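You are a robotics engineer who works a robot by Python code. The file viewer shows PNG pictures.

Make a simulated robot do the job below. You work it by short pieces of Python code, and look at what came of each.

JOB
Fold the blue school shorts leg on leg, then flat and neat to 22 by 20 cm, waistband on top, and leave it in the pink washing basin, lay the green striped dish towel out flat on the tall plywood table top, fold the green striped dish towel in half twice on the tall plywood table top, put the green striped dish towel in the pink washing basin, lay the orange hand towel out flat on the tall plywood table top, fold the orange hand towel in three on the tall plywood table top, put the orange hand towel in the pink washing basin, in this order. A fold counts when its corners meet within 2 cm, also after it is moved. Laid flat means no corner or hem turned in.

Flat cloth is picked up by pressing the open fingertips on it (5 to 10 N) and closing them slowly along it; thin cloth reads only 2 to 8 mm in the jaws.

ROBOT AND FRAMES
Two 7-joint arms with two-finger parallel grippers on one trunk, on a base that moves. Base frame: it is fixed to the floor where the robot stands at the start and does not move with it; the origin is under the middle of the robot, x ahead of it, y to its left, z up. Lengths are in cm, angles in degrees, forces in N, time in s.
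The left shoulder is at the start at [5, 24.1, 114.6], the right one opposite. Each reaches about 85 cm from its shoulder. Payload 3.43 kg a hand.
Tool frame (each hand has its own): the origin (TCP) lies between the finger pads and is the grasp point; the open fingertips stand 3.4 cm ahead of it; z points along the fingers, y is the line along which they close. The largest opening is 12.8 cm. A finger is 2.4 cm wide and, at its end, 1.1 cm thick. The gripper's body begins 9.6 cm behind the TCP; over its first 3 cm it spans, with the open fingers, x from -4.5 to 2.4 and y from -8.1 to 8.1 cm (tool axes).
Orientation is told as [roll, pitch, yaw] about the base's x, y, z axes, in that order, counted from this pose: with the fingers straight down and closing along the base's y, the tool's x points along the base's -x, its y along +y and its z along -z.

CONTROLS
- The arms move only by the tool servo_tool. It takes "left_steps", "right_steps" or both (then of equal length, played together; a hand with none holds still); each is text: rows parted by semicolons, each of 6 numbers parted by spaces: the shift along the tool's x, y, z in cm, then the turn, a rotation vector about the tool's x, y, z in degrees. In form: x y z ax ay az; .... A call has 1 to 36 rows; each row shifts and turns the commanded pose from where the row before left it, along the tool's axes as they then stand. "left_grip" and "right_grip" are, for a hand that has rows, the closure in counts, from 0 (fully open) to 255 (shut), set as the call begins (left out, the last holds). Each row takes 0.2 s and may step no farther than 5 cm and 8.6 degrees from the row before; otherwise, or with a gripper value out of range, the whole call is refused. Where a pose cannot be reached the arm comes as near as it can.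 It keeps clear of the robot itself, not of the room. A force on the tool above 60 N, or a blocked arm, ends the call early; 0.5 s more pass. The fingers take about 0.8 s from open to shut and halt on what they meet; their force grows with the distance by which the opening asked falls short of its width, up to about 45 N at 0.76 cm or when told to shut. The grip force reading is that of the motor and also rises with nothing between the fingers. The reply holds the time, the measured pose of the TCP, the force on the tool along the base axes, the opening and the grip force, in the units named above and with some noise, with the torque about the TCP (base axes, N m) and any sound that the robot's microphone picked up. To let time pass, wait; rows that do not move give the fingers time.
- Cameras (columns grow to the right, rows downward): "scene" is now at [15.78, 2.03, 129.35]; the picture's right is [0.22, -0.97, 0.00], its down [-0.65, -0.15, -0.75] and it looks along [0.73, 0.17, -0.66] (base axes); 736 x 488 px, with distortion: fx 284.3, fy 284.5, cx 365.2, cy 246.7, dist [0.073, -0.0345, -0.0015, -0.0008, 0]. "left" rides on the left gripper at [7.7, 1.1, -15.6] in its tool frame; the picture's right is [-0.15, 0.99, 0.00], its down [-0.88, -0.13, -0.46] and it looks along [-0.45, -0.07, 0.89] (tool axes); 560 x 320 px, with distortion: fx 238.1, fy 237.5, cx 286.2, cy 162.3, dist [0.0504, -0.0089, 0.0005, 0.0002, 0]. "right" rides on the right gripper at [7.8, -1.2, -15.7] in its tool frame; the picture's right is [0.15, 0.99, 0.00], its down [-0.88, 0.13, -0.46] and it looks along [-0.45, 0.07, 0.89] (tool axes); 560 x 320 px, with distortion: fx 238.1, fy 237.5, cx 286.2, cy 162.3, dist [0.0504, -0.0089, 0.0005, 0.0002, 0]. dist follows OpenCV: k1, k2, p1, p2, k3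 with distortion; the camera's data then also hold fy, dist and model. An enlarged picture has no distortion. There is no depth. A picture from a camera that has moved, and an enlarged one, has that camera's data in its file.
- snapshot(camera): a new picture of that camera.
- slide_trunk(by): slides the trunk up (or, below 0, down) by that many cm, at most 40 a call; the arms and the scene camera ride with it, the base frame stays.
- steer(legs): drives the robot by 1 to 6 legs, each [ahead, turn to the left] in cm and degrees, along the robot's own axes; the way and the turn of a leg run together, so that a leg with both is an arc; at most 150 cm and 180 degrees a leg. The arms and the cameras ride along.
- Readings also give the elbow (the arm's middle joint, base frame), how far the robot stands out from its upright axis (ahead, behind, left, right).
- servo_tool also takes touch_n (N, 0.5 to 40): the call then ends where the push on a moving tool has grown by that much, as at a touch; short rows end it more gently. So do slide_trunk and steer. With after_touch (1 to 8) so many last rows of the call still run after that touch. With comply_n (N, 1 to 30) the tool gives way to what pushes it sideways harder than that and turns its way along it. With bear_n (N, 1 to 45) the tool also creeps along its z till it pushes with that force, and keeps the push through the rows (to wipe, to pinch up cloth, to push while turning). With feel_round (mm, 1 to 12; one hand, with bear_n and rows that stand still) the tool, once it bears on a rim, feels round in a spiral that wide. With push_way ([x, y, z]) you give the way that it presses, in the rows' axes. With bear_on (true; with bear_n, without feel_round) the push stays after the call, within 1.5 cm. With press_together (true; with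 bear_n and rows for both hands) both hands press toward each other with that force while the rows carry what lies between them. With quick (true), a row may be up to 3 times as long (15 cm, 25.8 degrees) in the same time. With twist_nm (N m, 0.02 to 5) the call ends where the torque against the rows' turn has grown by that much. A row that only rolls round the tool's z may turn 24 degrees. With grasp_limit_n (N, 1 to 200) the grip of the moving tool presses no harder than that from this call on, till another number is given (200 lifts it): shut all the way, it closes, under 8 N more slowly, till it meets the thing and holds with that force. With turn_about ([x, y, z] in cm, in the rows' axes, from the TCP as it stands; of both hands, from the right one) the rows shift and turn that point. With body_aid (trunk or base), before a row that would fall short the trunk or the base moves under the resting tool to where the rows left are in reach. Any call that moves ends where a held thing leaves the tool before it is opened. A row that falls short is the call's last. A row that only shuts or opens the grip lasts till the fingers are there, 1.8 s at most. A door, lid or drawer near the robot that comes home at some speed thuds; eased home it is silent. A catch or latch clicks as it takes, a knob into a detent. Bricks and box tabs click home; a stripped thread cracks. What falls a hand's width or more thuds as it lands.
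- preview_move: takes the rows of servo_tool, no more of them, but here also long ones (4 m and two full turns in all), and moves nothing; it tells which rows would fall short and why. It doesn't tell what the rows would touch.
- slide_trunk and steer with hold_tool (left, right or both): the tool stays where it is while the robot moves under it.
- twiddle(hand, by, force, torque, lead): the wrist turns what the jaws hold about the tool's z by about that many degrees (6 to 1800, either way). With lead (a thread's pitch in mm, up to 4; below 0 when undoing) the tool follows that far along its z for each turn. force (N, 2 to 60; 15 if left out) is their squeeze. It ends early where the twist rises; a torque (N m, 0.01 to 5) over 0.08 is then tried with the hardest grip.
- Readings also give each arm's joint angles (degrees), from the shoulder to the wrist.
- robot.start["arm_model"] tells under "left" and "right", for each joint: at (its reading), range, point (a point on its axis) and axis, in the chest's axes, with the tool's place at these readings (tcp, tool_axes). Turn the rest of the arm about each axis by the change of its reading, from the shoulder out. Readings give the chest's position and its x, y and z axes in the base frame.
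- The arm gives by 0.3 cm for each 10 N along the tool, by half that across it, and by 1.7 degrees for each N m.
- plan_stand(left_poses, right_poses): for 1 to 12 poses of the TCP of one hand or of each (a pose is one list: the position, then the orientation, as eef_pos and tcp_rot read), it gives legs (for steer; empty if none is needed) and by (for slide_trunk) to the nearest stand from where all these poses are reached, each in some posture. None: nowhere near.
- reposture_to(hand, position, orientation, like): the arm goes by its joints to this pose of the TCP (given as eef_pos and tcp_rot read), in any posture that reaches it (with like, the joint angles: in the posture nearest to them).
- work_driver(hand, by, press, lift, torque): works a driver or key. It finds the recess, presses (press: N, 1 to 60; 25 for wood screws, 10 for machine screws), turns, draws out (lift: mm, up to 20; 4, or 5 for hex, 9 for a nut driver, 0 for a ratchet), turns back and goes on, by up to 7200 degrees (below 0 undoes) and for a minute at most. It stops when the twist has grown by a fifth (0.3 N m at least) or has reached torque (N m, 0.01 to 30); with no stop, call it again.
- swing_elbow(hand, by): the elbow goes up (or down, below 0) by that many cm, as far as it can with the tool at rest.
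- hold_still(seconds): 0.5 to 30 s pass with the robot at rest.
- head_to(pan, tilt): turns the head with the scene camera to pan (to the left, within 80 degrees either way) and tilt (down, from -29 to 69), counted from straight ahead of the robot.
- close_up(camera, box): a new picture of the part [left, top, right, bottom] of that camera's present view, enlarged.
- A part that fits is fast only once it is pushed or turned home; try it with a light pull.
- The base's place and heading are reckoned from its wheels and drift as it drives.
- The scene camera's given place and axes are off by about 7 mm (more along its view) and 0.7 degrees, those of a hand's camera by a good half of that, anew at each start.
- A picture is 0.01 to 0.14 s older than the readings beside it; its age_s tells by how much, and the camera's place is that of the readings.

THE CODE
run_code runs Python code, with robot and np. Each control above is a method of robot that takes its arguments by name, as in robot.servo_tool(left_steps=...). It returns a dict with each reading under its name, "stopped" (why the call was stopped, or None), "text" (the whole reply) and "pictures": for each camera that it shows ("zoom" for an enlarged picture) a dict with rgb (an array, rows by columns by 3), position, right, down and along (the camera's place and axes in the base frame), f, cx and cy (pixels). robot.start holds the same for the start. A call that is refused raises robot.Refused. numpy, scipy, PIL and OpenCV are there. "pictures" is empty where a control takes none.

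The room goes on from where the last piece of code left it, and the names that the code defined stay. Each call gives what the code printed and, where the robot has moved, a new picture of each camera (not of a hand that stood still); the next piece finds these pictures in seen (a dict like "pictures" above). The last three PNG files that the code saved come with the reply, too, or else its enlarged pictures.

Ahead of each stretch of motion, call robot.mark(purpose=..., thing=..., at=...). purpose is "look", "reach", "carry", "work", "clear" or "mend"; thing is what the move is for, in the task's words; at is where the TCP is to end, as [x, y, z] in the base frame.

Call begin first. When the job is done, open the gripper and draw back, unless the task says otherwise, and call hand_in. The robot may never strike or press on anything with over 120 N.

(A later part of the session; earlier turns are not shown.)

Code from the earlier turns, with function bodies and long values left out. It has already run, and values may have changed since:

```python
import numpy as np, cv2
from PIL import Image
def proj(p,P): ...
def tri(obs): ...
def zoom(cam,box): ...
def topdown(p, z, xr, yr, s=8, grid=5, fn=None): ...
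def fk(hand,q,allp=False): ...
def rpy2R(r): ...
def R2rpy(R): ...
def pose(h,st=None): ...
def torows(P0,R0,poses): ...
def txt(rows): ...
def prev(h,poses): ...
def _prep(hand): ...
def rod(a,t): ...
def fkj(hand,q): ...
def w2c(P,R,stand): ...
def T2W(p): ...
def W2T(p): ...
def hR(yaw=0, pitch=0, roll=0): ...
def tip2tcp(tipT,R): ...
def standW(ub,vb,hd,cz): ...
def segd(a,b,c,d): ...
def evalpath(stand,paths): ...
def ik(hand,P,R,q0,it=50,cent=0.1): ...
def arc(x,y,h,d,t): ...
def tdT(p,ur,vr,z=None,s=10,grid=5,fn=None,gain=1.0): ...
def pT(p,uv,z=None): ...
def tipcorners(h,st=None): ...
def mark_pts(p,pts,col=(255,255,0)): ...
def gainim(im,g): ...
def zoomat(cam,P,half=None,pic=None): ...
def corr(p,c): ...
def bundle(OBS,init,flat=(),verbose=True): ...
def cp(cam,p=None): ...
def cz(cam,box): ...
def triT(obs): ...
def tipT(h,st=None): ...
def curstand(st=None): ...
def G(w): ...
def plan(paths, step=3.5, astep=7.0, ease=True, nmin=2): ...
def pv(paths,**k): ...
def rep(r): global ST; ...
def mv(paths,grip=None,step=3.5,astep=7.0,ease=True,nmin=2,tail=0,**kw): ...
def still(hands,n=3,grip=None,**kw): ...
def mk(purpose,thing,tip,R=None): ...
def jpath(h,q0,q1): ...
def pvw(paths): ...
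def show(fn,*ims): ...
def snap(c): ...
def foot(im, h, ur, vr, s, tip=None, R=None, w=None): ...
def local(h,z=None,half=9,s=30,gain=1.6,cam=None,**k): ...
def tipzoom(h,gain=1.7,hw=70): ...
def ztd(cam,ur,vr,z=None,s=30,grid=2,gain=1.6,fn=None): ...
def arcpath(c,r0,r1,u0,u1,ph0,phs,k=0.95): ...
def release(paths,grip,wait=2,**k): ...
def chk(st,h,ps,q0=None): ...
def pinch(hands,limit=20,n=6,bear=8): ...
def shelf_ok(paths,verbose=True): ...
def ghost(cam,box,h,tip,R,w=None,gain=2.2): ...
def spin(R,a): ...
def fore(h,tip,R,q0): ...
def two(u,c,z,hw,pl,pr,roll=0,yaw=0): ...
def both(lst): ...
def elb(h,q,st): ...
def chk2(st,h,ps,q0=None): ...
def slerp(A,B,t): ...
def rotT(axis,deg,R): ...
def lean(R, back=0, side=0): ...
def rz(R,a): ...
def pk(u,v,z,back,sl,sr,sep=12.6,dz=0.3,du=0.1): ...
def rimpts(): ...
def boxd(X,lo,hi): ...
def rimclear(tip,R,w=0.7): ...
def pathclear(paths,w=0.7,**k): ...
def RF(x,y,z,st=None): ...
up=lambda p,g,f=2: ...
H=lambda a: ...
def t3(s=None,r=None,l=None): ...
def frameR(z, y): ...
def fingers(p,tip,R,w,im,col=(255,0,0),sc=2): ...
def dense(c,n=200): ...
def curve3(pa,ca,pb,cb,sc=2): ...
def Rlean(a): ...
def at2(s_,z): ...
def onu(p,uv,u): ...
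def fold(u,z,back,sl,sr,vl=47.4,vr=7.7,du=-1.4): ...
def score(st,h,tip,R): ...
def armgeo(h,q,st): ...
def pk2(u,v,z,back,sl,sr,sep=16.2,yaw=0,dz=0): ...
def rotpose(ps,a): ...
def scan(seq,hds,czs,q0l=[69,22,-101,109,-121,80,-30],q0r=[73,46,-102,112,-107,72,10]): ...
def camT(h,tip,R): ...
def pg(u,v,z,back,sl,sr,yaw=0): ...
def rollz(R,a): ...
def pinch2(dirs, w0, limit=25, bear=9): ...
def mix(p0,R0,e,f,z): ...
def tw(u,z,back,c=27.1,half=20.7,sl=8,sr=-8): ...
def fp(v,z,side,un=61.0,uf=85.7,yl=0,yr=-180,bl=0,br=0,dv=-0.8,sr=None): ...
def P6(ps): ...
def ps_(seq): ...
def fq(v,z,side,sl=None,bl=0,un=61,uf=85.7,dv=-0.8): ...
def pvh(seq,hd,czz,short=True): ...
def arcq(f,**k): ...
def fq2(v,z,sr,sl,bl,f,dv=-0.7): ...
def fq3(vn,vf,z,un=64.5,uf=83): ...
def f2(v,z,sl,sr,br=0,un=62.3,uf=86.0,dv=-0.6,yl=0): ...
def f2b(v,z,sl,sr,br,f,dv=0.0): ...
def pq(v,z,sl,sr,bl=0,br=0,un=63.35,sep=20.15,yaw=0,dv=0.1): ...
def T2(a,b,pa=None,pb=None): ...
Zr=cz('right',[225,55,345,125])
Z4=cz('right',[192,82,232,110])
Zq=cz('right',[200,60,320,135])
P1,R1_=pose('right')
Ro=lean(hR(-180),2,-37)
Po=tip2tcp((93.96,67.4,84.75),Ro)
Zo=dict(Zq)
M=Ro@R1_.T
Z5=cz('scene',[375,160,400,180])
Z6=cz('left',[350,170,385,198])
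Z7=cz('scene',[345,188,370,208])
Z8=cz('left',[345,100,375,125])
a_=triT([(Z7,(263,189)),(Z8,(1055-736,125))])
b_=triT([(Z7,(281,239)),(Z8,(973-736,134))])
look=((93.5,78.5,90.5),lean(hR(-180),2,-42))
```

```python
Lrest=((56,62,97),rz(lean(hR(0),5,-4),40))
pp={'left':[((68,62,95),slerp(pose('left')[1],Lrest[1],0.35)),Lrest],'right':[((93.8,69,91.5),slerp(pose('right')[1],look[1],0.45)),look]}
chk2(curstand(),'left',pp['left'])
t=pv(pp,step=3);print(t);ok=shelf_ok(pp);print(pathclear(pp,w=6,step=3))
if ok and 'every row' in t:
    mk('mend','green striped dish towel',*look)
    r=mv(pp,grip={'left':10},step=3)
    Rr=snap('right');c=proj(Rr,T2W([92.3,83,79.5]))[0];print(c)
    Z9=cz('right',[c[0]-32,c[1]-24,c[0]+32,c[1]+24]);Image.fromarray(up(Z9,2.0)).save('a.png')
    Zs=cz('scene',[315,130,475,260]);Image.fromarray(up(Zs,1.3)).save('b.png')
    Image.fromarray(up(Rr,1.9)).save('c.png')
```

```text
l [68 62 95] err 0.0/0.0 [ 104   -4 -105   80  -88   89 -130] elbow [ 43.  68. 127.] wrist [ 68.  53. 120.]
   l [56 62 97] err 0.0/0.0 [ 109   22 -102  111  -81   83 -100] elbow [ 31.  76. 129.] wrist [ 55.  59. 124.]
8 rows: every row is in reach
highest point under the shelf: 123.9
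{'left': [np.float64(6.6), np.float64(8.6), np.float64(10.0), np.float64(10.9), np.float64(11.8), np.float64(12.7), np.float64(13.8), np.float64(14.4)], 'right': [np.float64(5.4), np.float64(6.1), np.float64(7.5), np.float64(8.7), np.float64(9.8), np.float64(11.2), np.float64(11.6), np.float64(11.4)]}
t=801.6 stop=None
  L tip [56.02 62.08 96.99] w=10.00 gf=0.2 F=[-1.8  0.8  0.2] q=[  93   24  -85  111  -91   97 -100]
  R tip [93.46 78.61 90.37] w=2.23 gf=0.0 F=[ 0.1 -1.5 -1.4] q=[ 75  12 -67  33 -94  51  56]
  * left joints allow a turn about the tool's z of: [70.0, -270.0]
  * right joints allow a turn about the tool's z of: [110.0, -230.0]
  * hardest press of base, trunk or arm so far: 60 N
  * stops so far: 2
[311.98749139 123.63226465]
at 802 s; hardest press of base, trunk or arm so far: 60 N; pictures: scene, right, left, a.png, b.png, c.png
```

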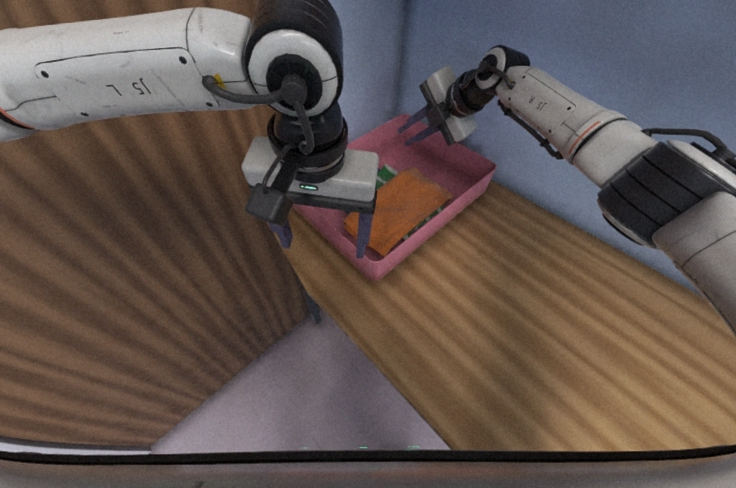

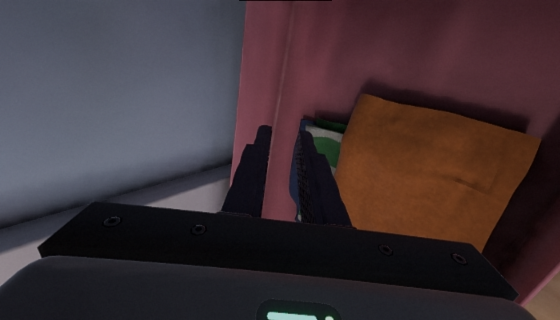

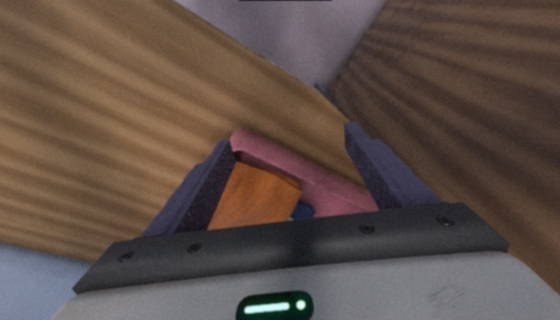

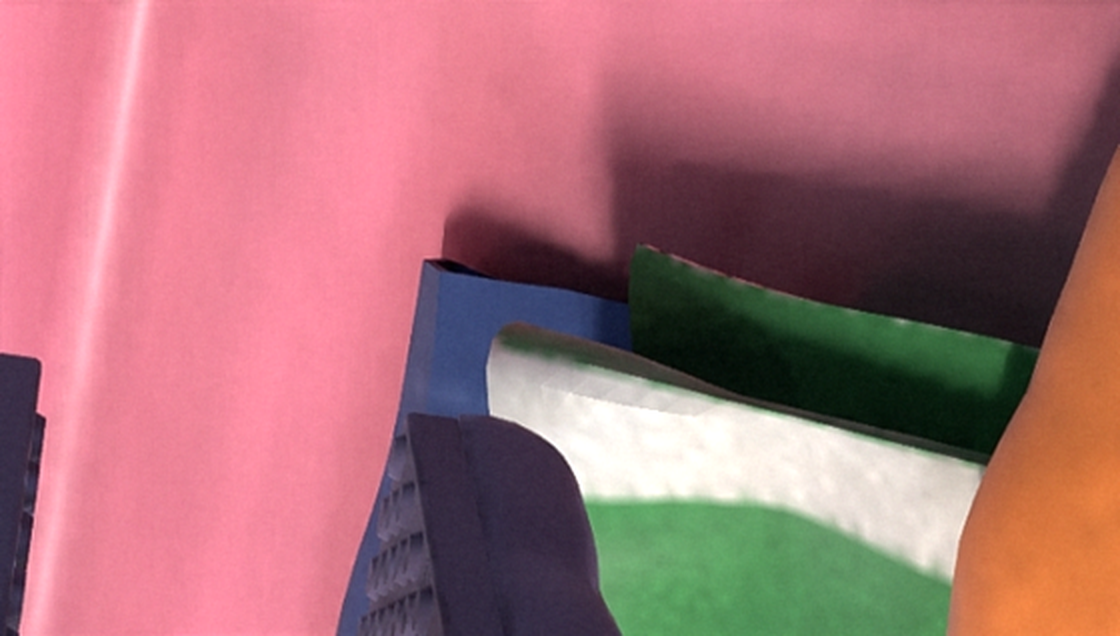

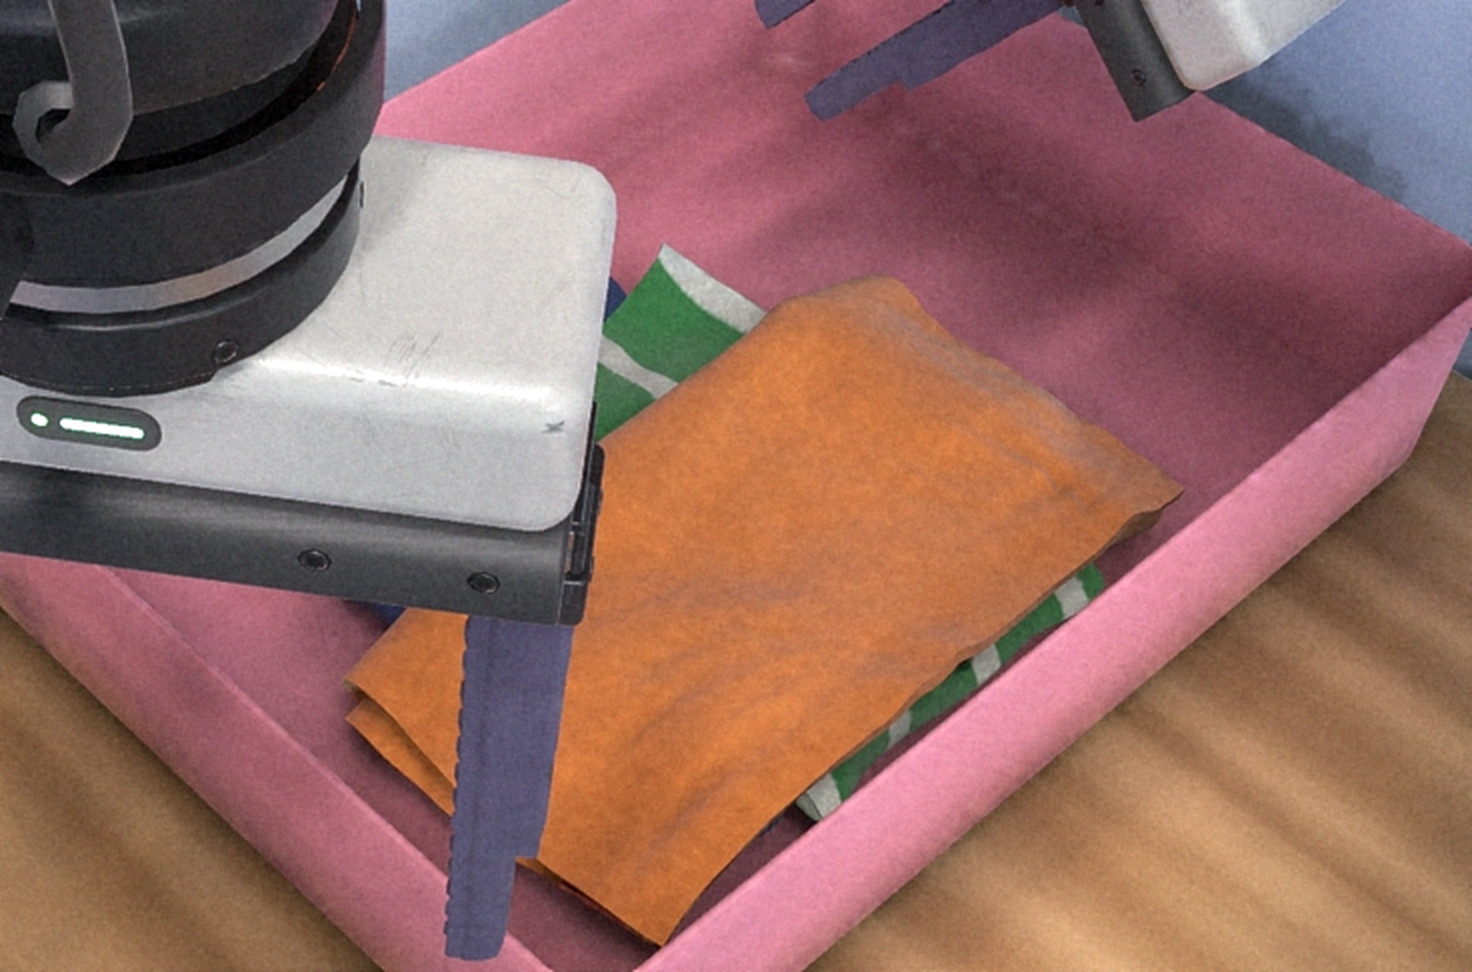

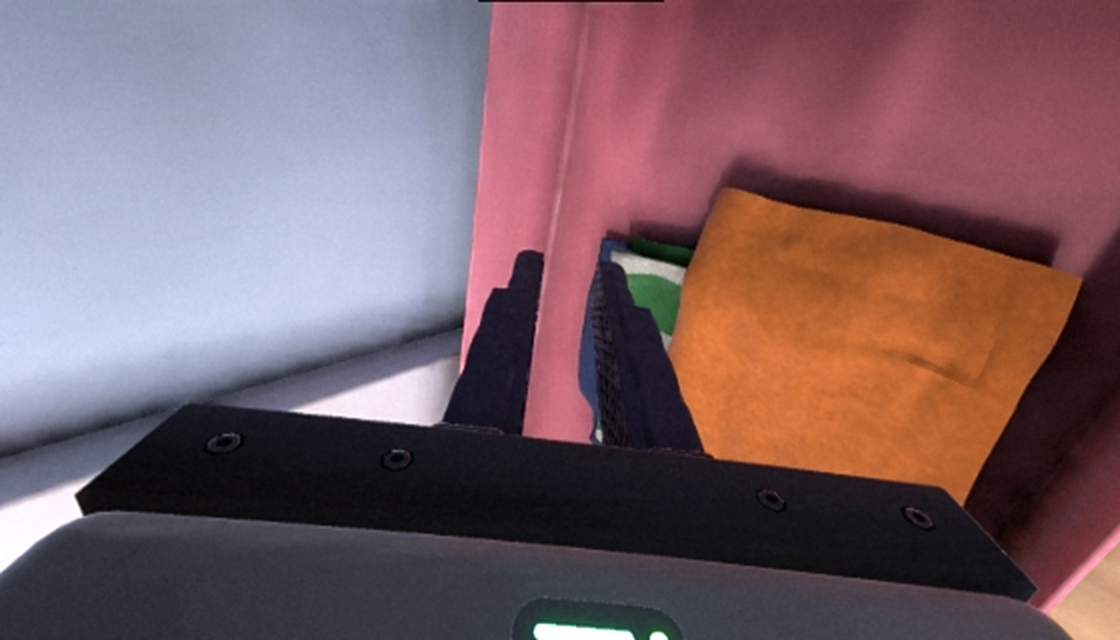

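```python
R_={}
for nm,a,b in (('shorts',(424,261),(252,223)),('lower',(640,245),(487,155)),('upper',(497,335),(262,282)),('upper2',(515,323),(285,270))):
    R_[nm]=triT([(Z9,np.array(a)/2),(Z4,np.array(b)/2)]);print(nm,R_[nm])
print('gap',np.linalg.norm(R_['lower'][0]-R_['upper'][0]),np.linalg.norm(R_['lower'][0]-R_['upper2'][0]),np.linalg.norm((R_['lower'][0]-R_['upper'][0])[:2]))
Za=cz('scene',[428,180,462,208]);Zb=cz('right',[495,115,555,165]);show('a.png',gainim(Za['rgb'],1.4),gainim(Zb['rgb'],2))
Zc=cz('left',[205,145,330,215]);Image.fromarray(up(Zc,1.4)).save('b.png')
```

```text
shorts (array([91.7 , 86.37, 77.41]), array([0.02, 0.02]))
lower (array([92.95, 83.22, 78.24]), array([0.01, 0.01]))
upper (array([92.19, 83.36, 80.25]), array([0.02, 0.02]))
upper2 (array([92.29, 83.29, 80.1 ]), array([0.01, 0.01]))
gap 2.153439109889116 1.9748670841350298 0.7727871634544714
at 802 s; hardest press of base, trunk or arm so far: 60 N; pictures: a.png, b.png
```

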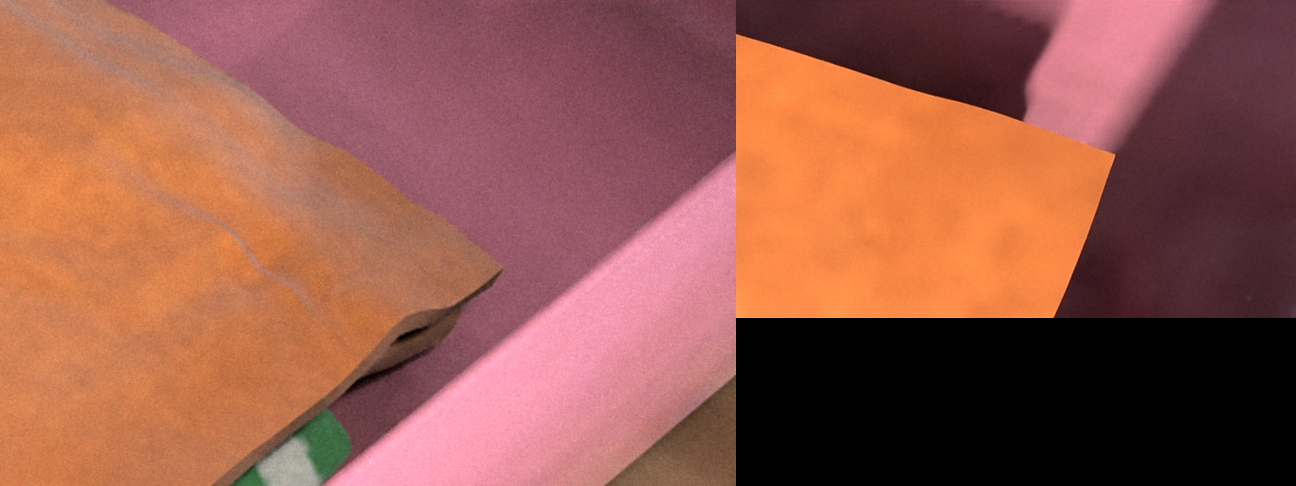

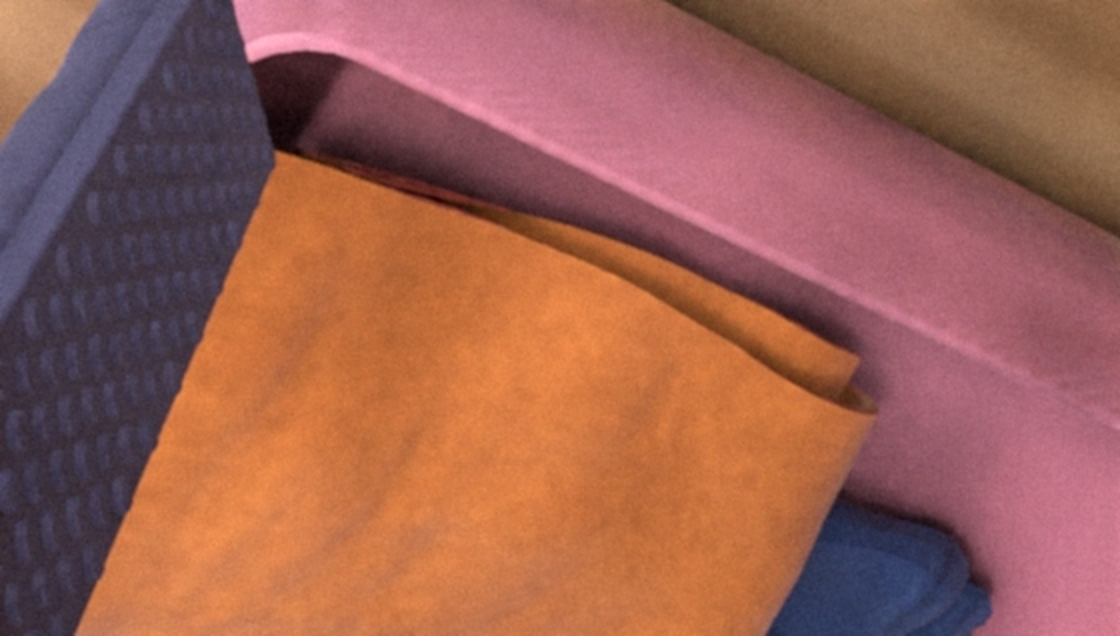

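```python
tcf=triT([(Za,(502,270)),(Zb,(1115-736,155))]);tcf2=triT([(Za,(502,270)),(Zr,(978/2,290/2))]);print(tcf,tcf2)
for px in ((978,300),(974,330),(968,358)):
    q=triT([(Za,(462,305)),(Zr,np.array(px)/2)]);print(px,q,np.linalg.norm(q[0]-tcf2[0]).round(2))
def Rpat(az,ln,roll=0):
    d=np.array([np.cos(np.radians(az))*np.sin(np.radians(ln)),np.sin(np.radians(az))*np.sin(np.radians(ln)),-np.cos(np.radians(ln))])
    return rollz(frameR(d,[np.sin(np.radians(az)),-np.cos(np.radians(az)),0]),roll)
for az,ln,ro in ((55,42,0),(60,40,0),(60,44,0),(65,44,20),(65,46,35),(60,48,0)):
    Rp=Rpat(az,ln,ro)
    print(az,ln,ro,W2T(Rp[:,0]).round(2),pv({'right':[((92,82,86),Rp),((92,83,78.3),Rp)]})[:120])
```

```text
(array([97.51, 62.95, 78.66]), array([0.13, 0.13])) (array([97.51, 62.91, 78.75]), array([0.11, 0.11]))
(978, 300) (array([97.24, 63.24, 77.74]), array([0.05, 0.05])) 1.1
(974, 330) (array([96.89, 63.09, 78.09]), array([0.05, 0.05])) 0.92
(968, 358) (array([96.57, 62.97, 78.43]), array([0.07, 0.07])) 0.99
55 42 0 [0.43 0.61 0.67] 13 rows: right hand would fall short: row 12, 13 (row 12: the arm is stretched; short by 1.4 cm and 0.0 degrees; the las
60 40 0 [0.38 0.66 0.64] 13 rows: right hand would fall short: row 12, 13 (row 12: the arm is stretched; short by 2.2 cm and 0.0 degrees; the las
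60 44 0 [0.36 0.62 0.69] 14 rows: right hand would fall short: row 14 (row 14: the arm is stretched; short by 1.9 cm and 0.0 degrees; the last po
65 44 20 [0.6  0.47 0.65] 11 rows: right hand would fall short: row 11 (row 11: the arm is stretched; short by 2.0 cm and 0.0 degrees; the last po
65 46 35 [0.76 0.27 0.59] 9 rows: right hand would fall short: row 9 (row 9: the arm is stretched; short by 1.3 cm and 0.0 degrees; the last pose 
60 48 0 [0.33 0.58 0.74] 14 rows: every row is in reach
at 802 s; hardest press of base, trunk or arm so far: 60 N; pictures: scene
```

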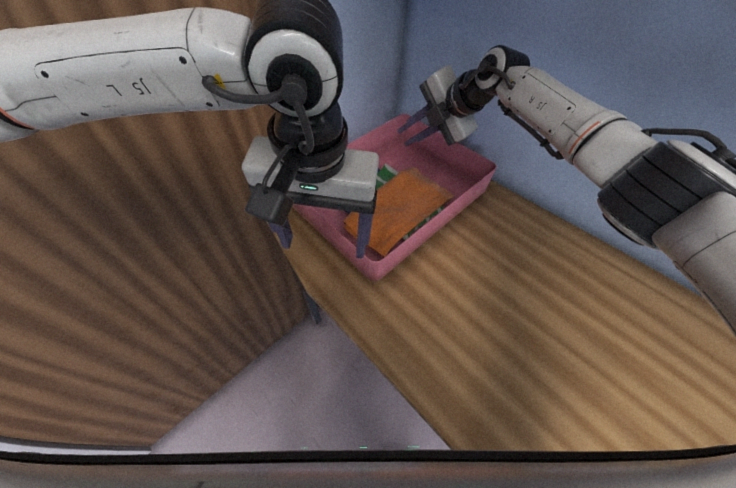

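```python
Rp=Rpat(60,40)
mk('mend','green striped dish towel',(92.6,83.6,78.5),Rp)
r=rep(robot.steer(legs=[[0,9]],hold_tool='right'))
hv={'right':[((92.8,82,87),slerp(pose('right')[1],Rp,0.8)),((92.6,83.6,83.2),Rp)]}
t=pv({'right':hv['right']+[((92.6,83.6,77.7),Rp)]},step=2.5);print(t);print(pathclear(hv,w=2.2,step=2.5))
if 'every row' in t and shelf_ok(hv):
    r=mv(hv,grip={'right':0.0},step=2.5,grasp_limit_n=10)
    Image.fromarray(tipzoom('right',1.8,hw=70)).save('a.png')
    Zs=cz('scene',[380,130,500,230]);Image.fromarray(up(Zs,1.3)).save('b.png')
```

```text
t=803.8 stop=None
  L tip [50.39 65.26 96.98] w=10.00 gf=0.0 F=[-2.6 -1.4 -1.3] q=[  93   24  -85  111  -91   98 -100]
  R tip [93.29 78.77 90.37] w=2.23 gf=0.1 F=[ 1.2  0.  -0.6] q=[ 70  33 -68  56 -99  49  70]
  * hardest press of base, trunk or arm so far: 60 N
  * stops so far: 2
13 rows: every row is in reach
{'right': [np.float64(11.3), np.float64(11.3), np.float64(11.3), np.float64(11.3), np.float64(11.3), np.float64(11.3), np.float64(11.4), np.float64(10.7), np.float64(9.7), np.float64(8.3), np.float64(7.8)]}
highest point under the shelf: 120.0
t=806.5 stop=None
  L tip [50.39 65.25 96.98] w=10.00 gf=0.0 F=[-2.  -1.9 -1.3] q=[  93   24  -85  111  -91   98 -100]
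  R tip [92.53 83.61 83.18] w=0.00 gf=23.0 F=[ 0.3 -2.5  0.7] q=[  73   16  -87   41 -122   41   34]
  * right joints allow a turn about the tool's z of: [150.0, -210.0]
  * hardest press of base, trunk or arm so far: 60 N
  * stops so far: 2
at 806 s; hardest press of base, trunk or arm so far: 60 N; pictures: scene, right, left, a.png, b.png
```

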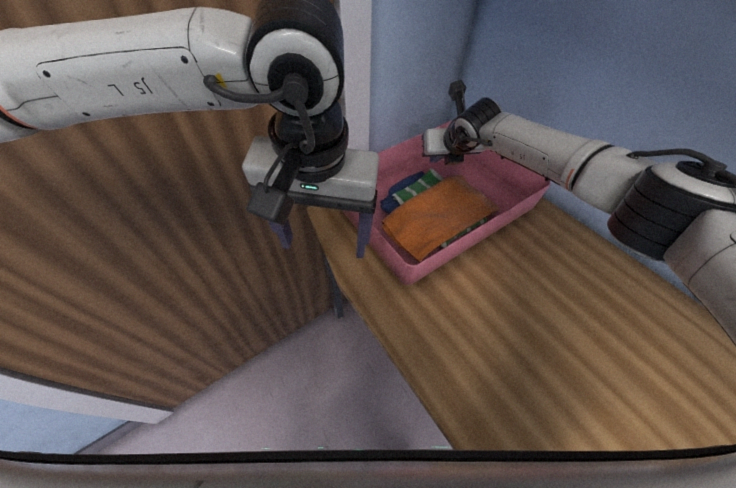

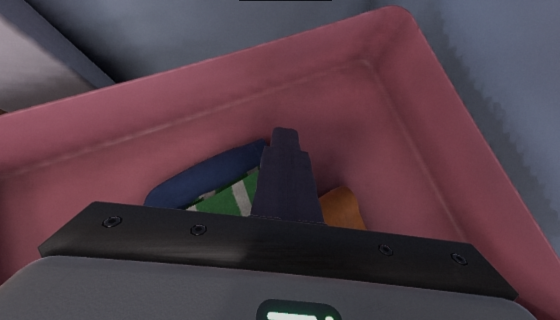

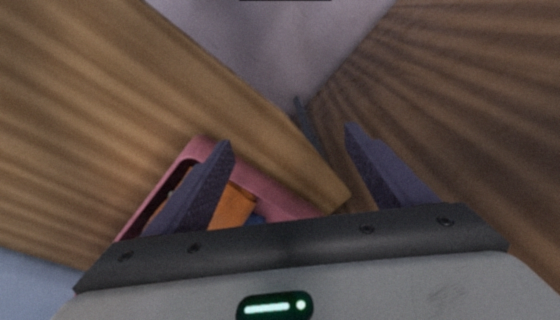

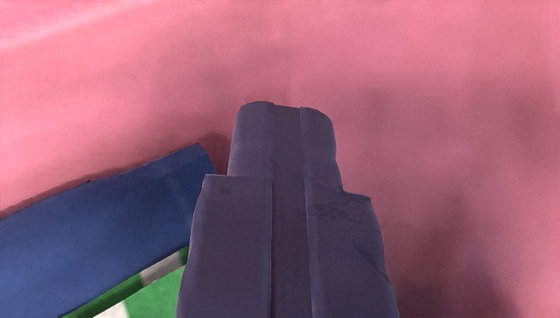

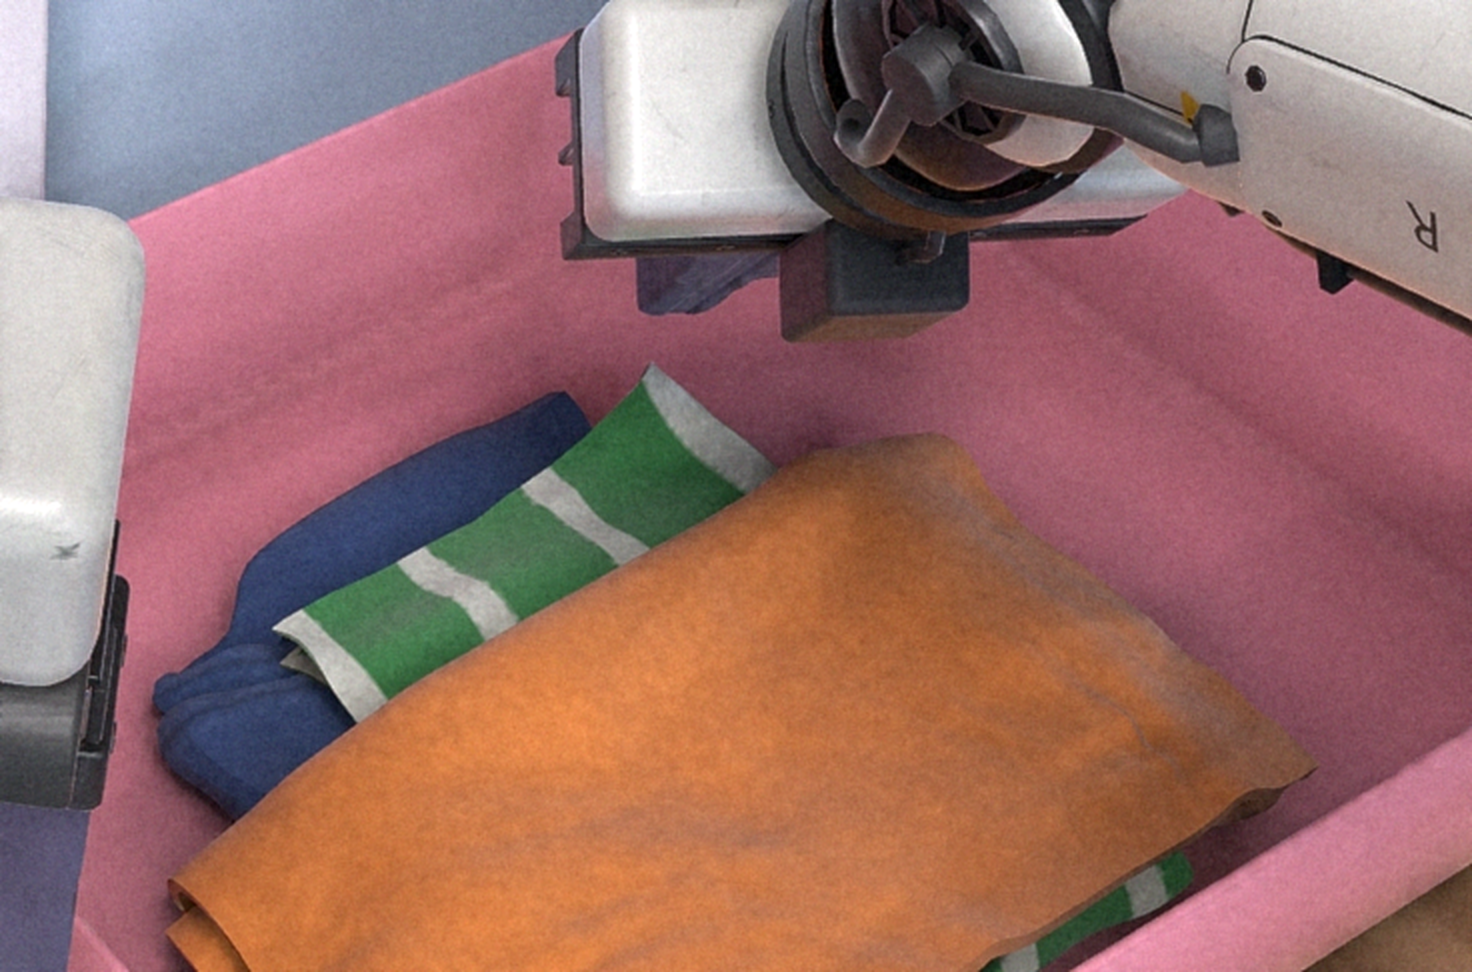

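```python
Rr=snap('right');c=proj(Rr,T2W([91.7,86.37,77.41]))[0];Zt=cz('right',[c[0]-25,c[1]-15,c[0]+25,c[1]+15]);print(proj(Zt,T2W([91.7,86.37,77.41])));Image.fromarray(gainim(Zt['rgb'],1.8)).save('c.png')
Zs0=cz('scene',[405,155,460,195])
r=mv({'right':[((92.5,83.6,77.4),Rp)]},step=0.6,touch_n=7)
Zs1=cz('scene',[405,155,460,195]);show('a.png',gainim(Zs0['rgb'],1.3),gainim(Zs1['rgb'],1.3));Image.fromarray(tipzoom('right',1.8,hw=70)).save('b.png')
```

```text
[[288.78976471 160.43384928]]
t=809.3 stop=None
  L tip [50.39 65.25 96.98] w=10.00 gf=0.0 F=[-2.  -1.9 -1.2] q=[  93   24  -85  111  -91   98 -100]
  R tip [92.56 83.59 77.49] w=0.00 gf=23.3 F=[ 2.  -1.1  3.3] q=[  68    9  -86   26 -119   33   27]
  * right joints allow a turn about the tool's z of: [150.0, -200.0]
  * hardest press of base, trunk or arm so far: 60 N
  * stops so far: 2
at 809 s; hardest press of base, trunk or arm so far: 60 N; pictures: scene, right, c.png, a.png, b.png
```

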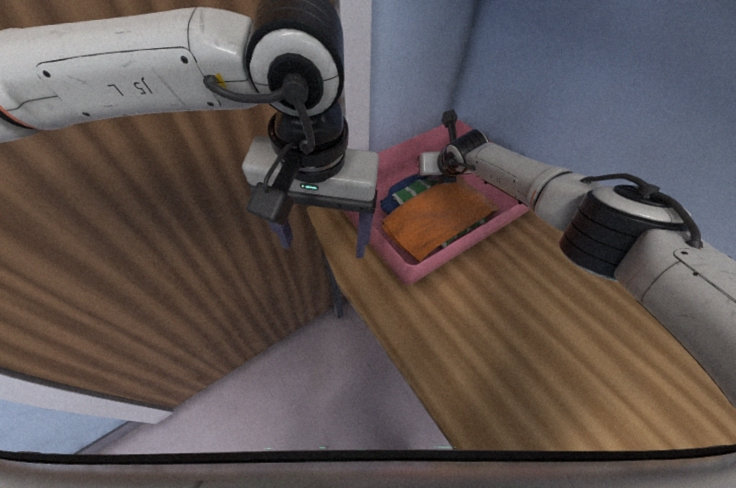

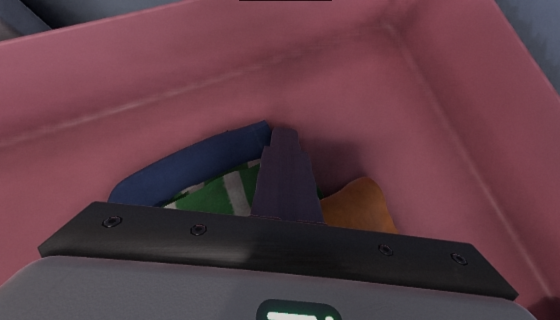

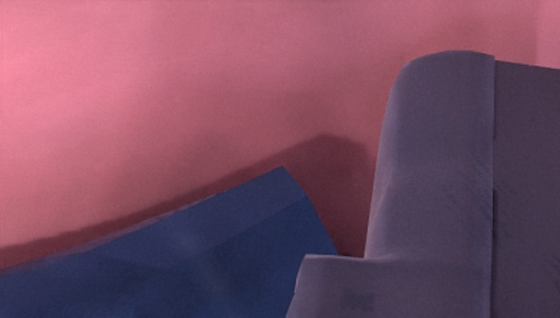

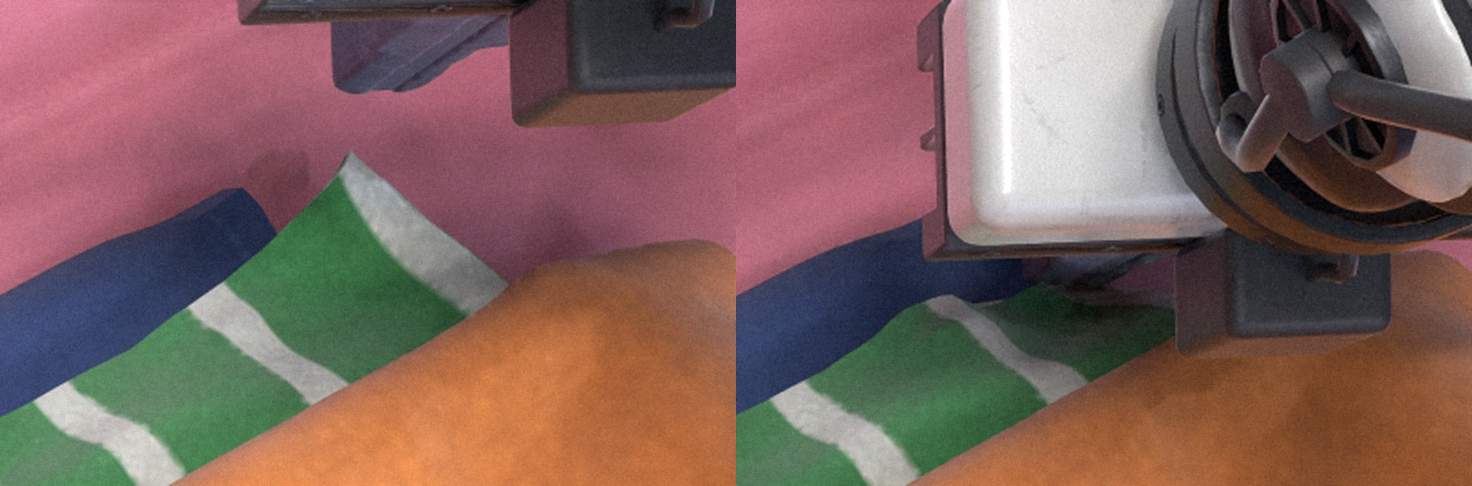

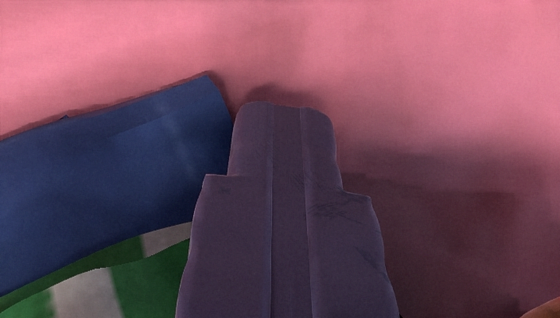

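```python
r=still(['right'],n=6,bear_n=5)
mk('clear','green striped dish towel',*look)
r=mv({'right':[((92.55,83.6,82.5),Rp),((93,81,87.5),slerp(Rp,look[1],0.5)),((93.3,77.5,90.5),look[1])]},step=2.2)
Rr=snap('right');c=proj(Rr,T2W([92.3,83,79.5]))[0]
Z10=cz('right',[c[0]-32,c[1]-24,c[0]+32,c[1]+24]);Image.fromarray(up(Z10,2.0)).save('b.png')
Zs1=cz('scene',[405,155,460,195]);show('a.png',gainim(Zs0['rgb'],1.3),gainim(Zs1['rgb'],1.3))
Zs=cz('scene',[370,150,510,275]);Image.fromarray(up(Zs,1.3)).save('c.png')
```

```text
t=810.7 stop=None
  L tip [50.37 65.23 97.  ] w=10.00 gf=0.1 F=[-2.  -1.9 -1.3] q=[  93   24  -85  111  -91   98 -100]
  R tip [92.66 83.76 77.37] w=0.00 gf=22.8 F=[ 1.2 -1.3  5.7] q=[  68    7  -85   23 -117   33   24]
  * right joints allow a turn about the tool's z of: [150.0, -200.0]
  * hardest press of base, trunk or arm so far: 60 N
  * stops so far: 2
t=814.3 stop=None
  L tip [50.39 65.26 96.98] w=10.00 gf=0.0 F=[-2.2 -2.6 -1.1] q=[  93   24  -85  111  -91   98 -100]
  R tip [93.39 77.49 90.39] w=0.00 gf=23.5 F=[ 1.8 -1.7 -0.1] q=[  69   36  -67   60 -100   49   72]
  * right joints allow a turn about the tool's z of: [100.0, -240.0]
  * hardest press of base, trunk or arm so far: 60 N
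  * stops so far: 2
at 814 s; hardest press of base, trunk or arm so far: 60 N; pictures: scene, right, b.png, a.png, c.png
```

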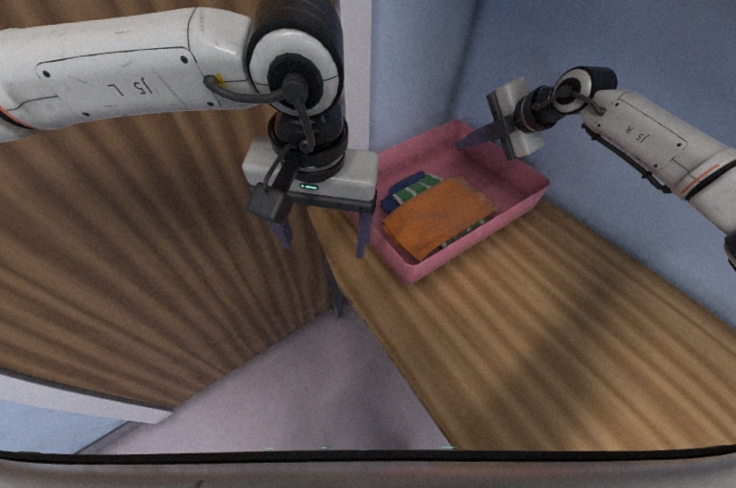

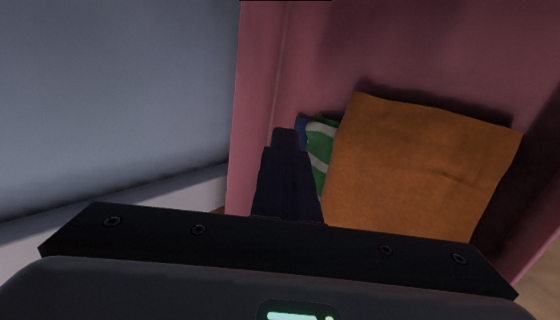

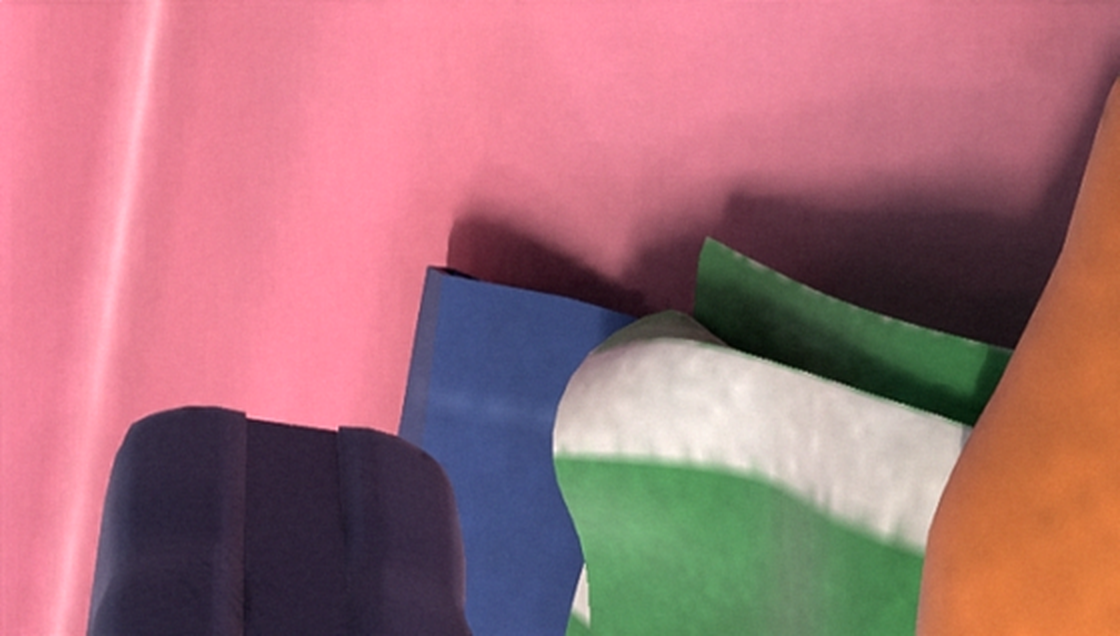

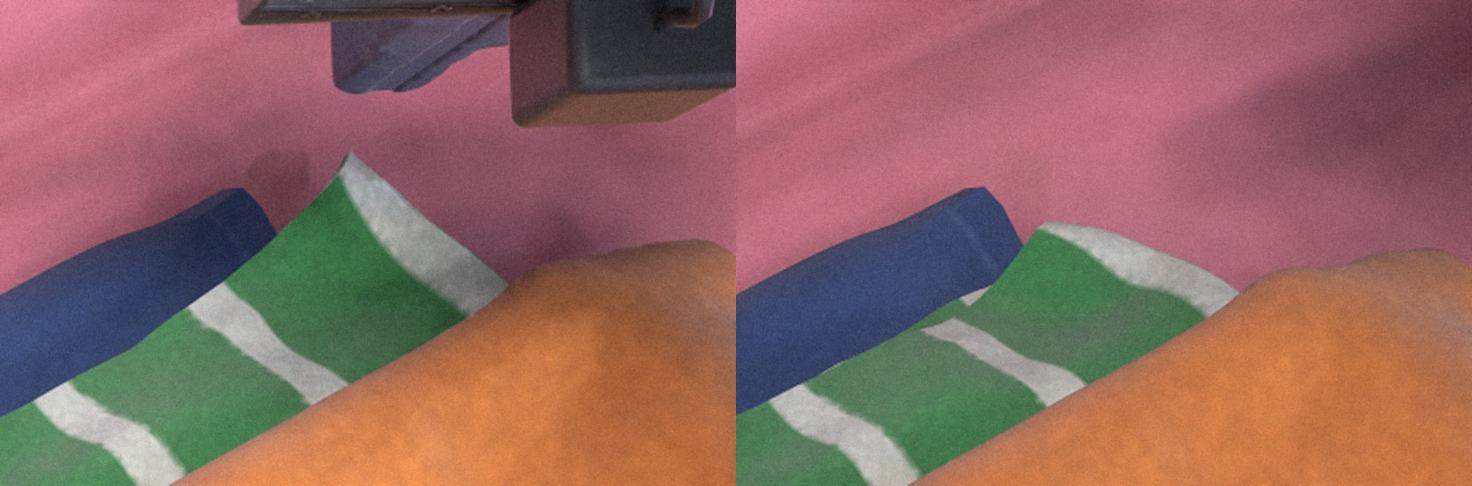

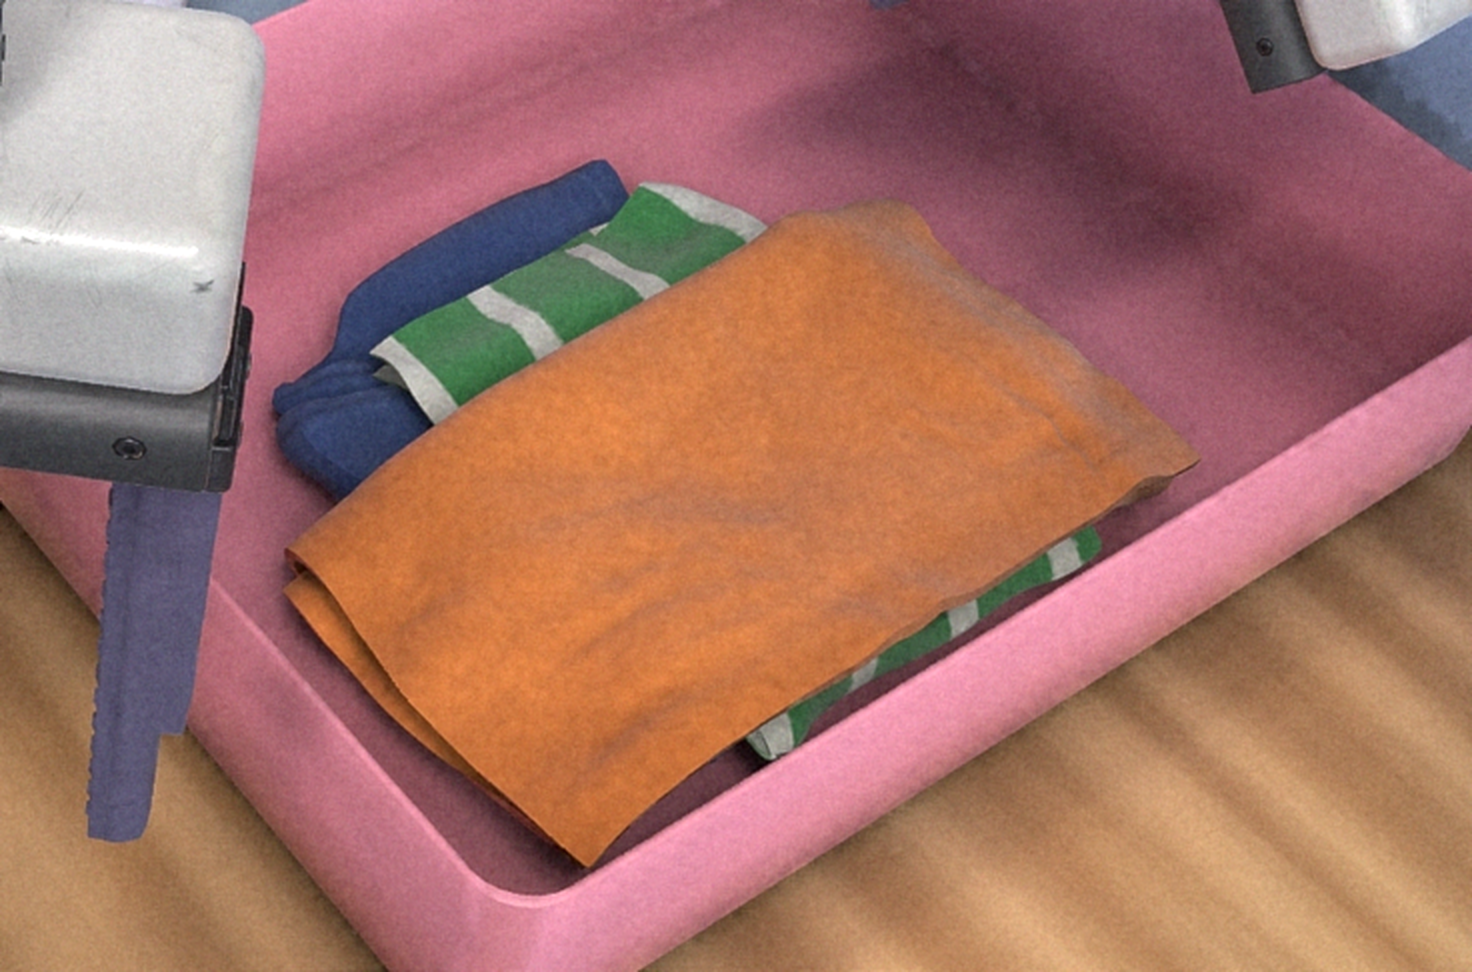

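```python
Rrest=((92,49,96),lean(hR(-180),2,-33))
pp={'right':[((93,66,94),slerp(look[1],Rrest[1],0.5)),Rrest]}
t=pv(pp,step=3.5);print(t);ok=shelf_ok(pp);print(pathclear(pp,w=10))
if ok and 'every row' in t:
    mk('clear','green striped dish towel',*Rrest)
    r=mv(pp,grip={'right':10},grasp_limit_n=200)
    Rr=snap('right');c=proj(Rr,T2W([92.3,83,79]))[0];print(c)
    Z11=cz('right',[c[0]-20,c[1]-14,c[0]+20,c[1]+14]);Image.fromarray(up(Z11,2.0)).save('a.png')
    Z12=cz('scene',[382,180,412,205]);show('b.png',gainim(Z12['rgb'],1.5))
    Image.fromarray(up(Rr,1.7)).save('c.png')
```

```text
10 rows: every row is in reach
highest point under the shelf: 126.0
{'right': [np.float64(9.2), np.float64(7.9), np.float64(7.3), np.float64(6.5), np.float64(7.1), np.float64(8.9), np.float64(11.2), np.float64(13.4), np.float64(15.4), np.float64(16.3)]}
t=816.9 stop=None
  L tip [50.38 65.26 96.98] w=10.00 gf=0.1 F=[-2.1 -2.5 -1.1] q=[  93   24  -85  111  -91   98 -100]
  R tip [91.99 48.98 96.  ] w=10.00 gf=0.0 F=[ 1.1 -2.4  0.3] q=[ 61  87 -62 111 -87  56  78]
  * right joints allow a turn about the tool's z of: [90.0, -250.0]
  * hardest press of base, trunk or arm so far: 60 N
  * stops so far: 2
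[190.06757499  68.26887813]
at 817 s; hardest press of base, trunk or arm so far: 60 N; pictures: scene, right, a.png, b.png, c.png
```

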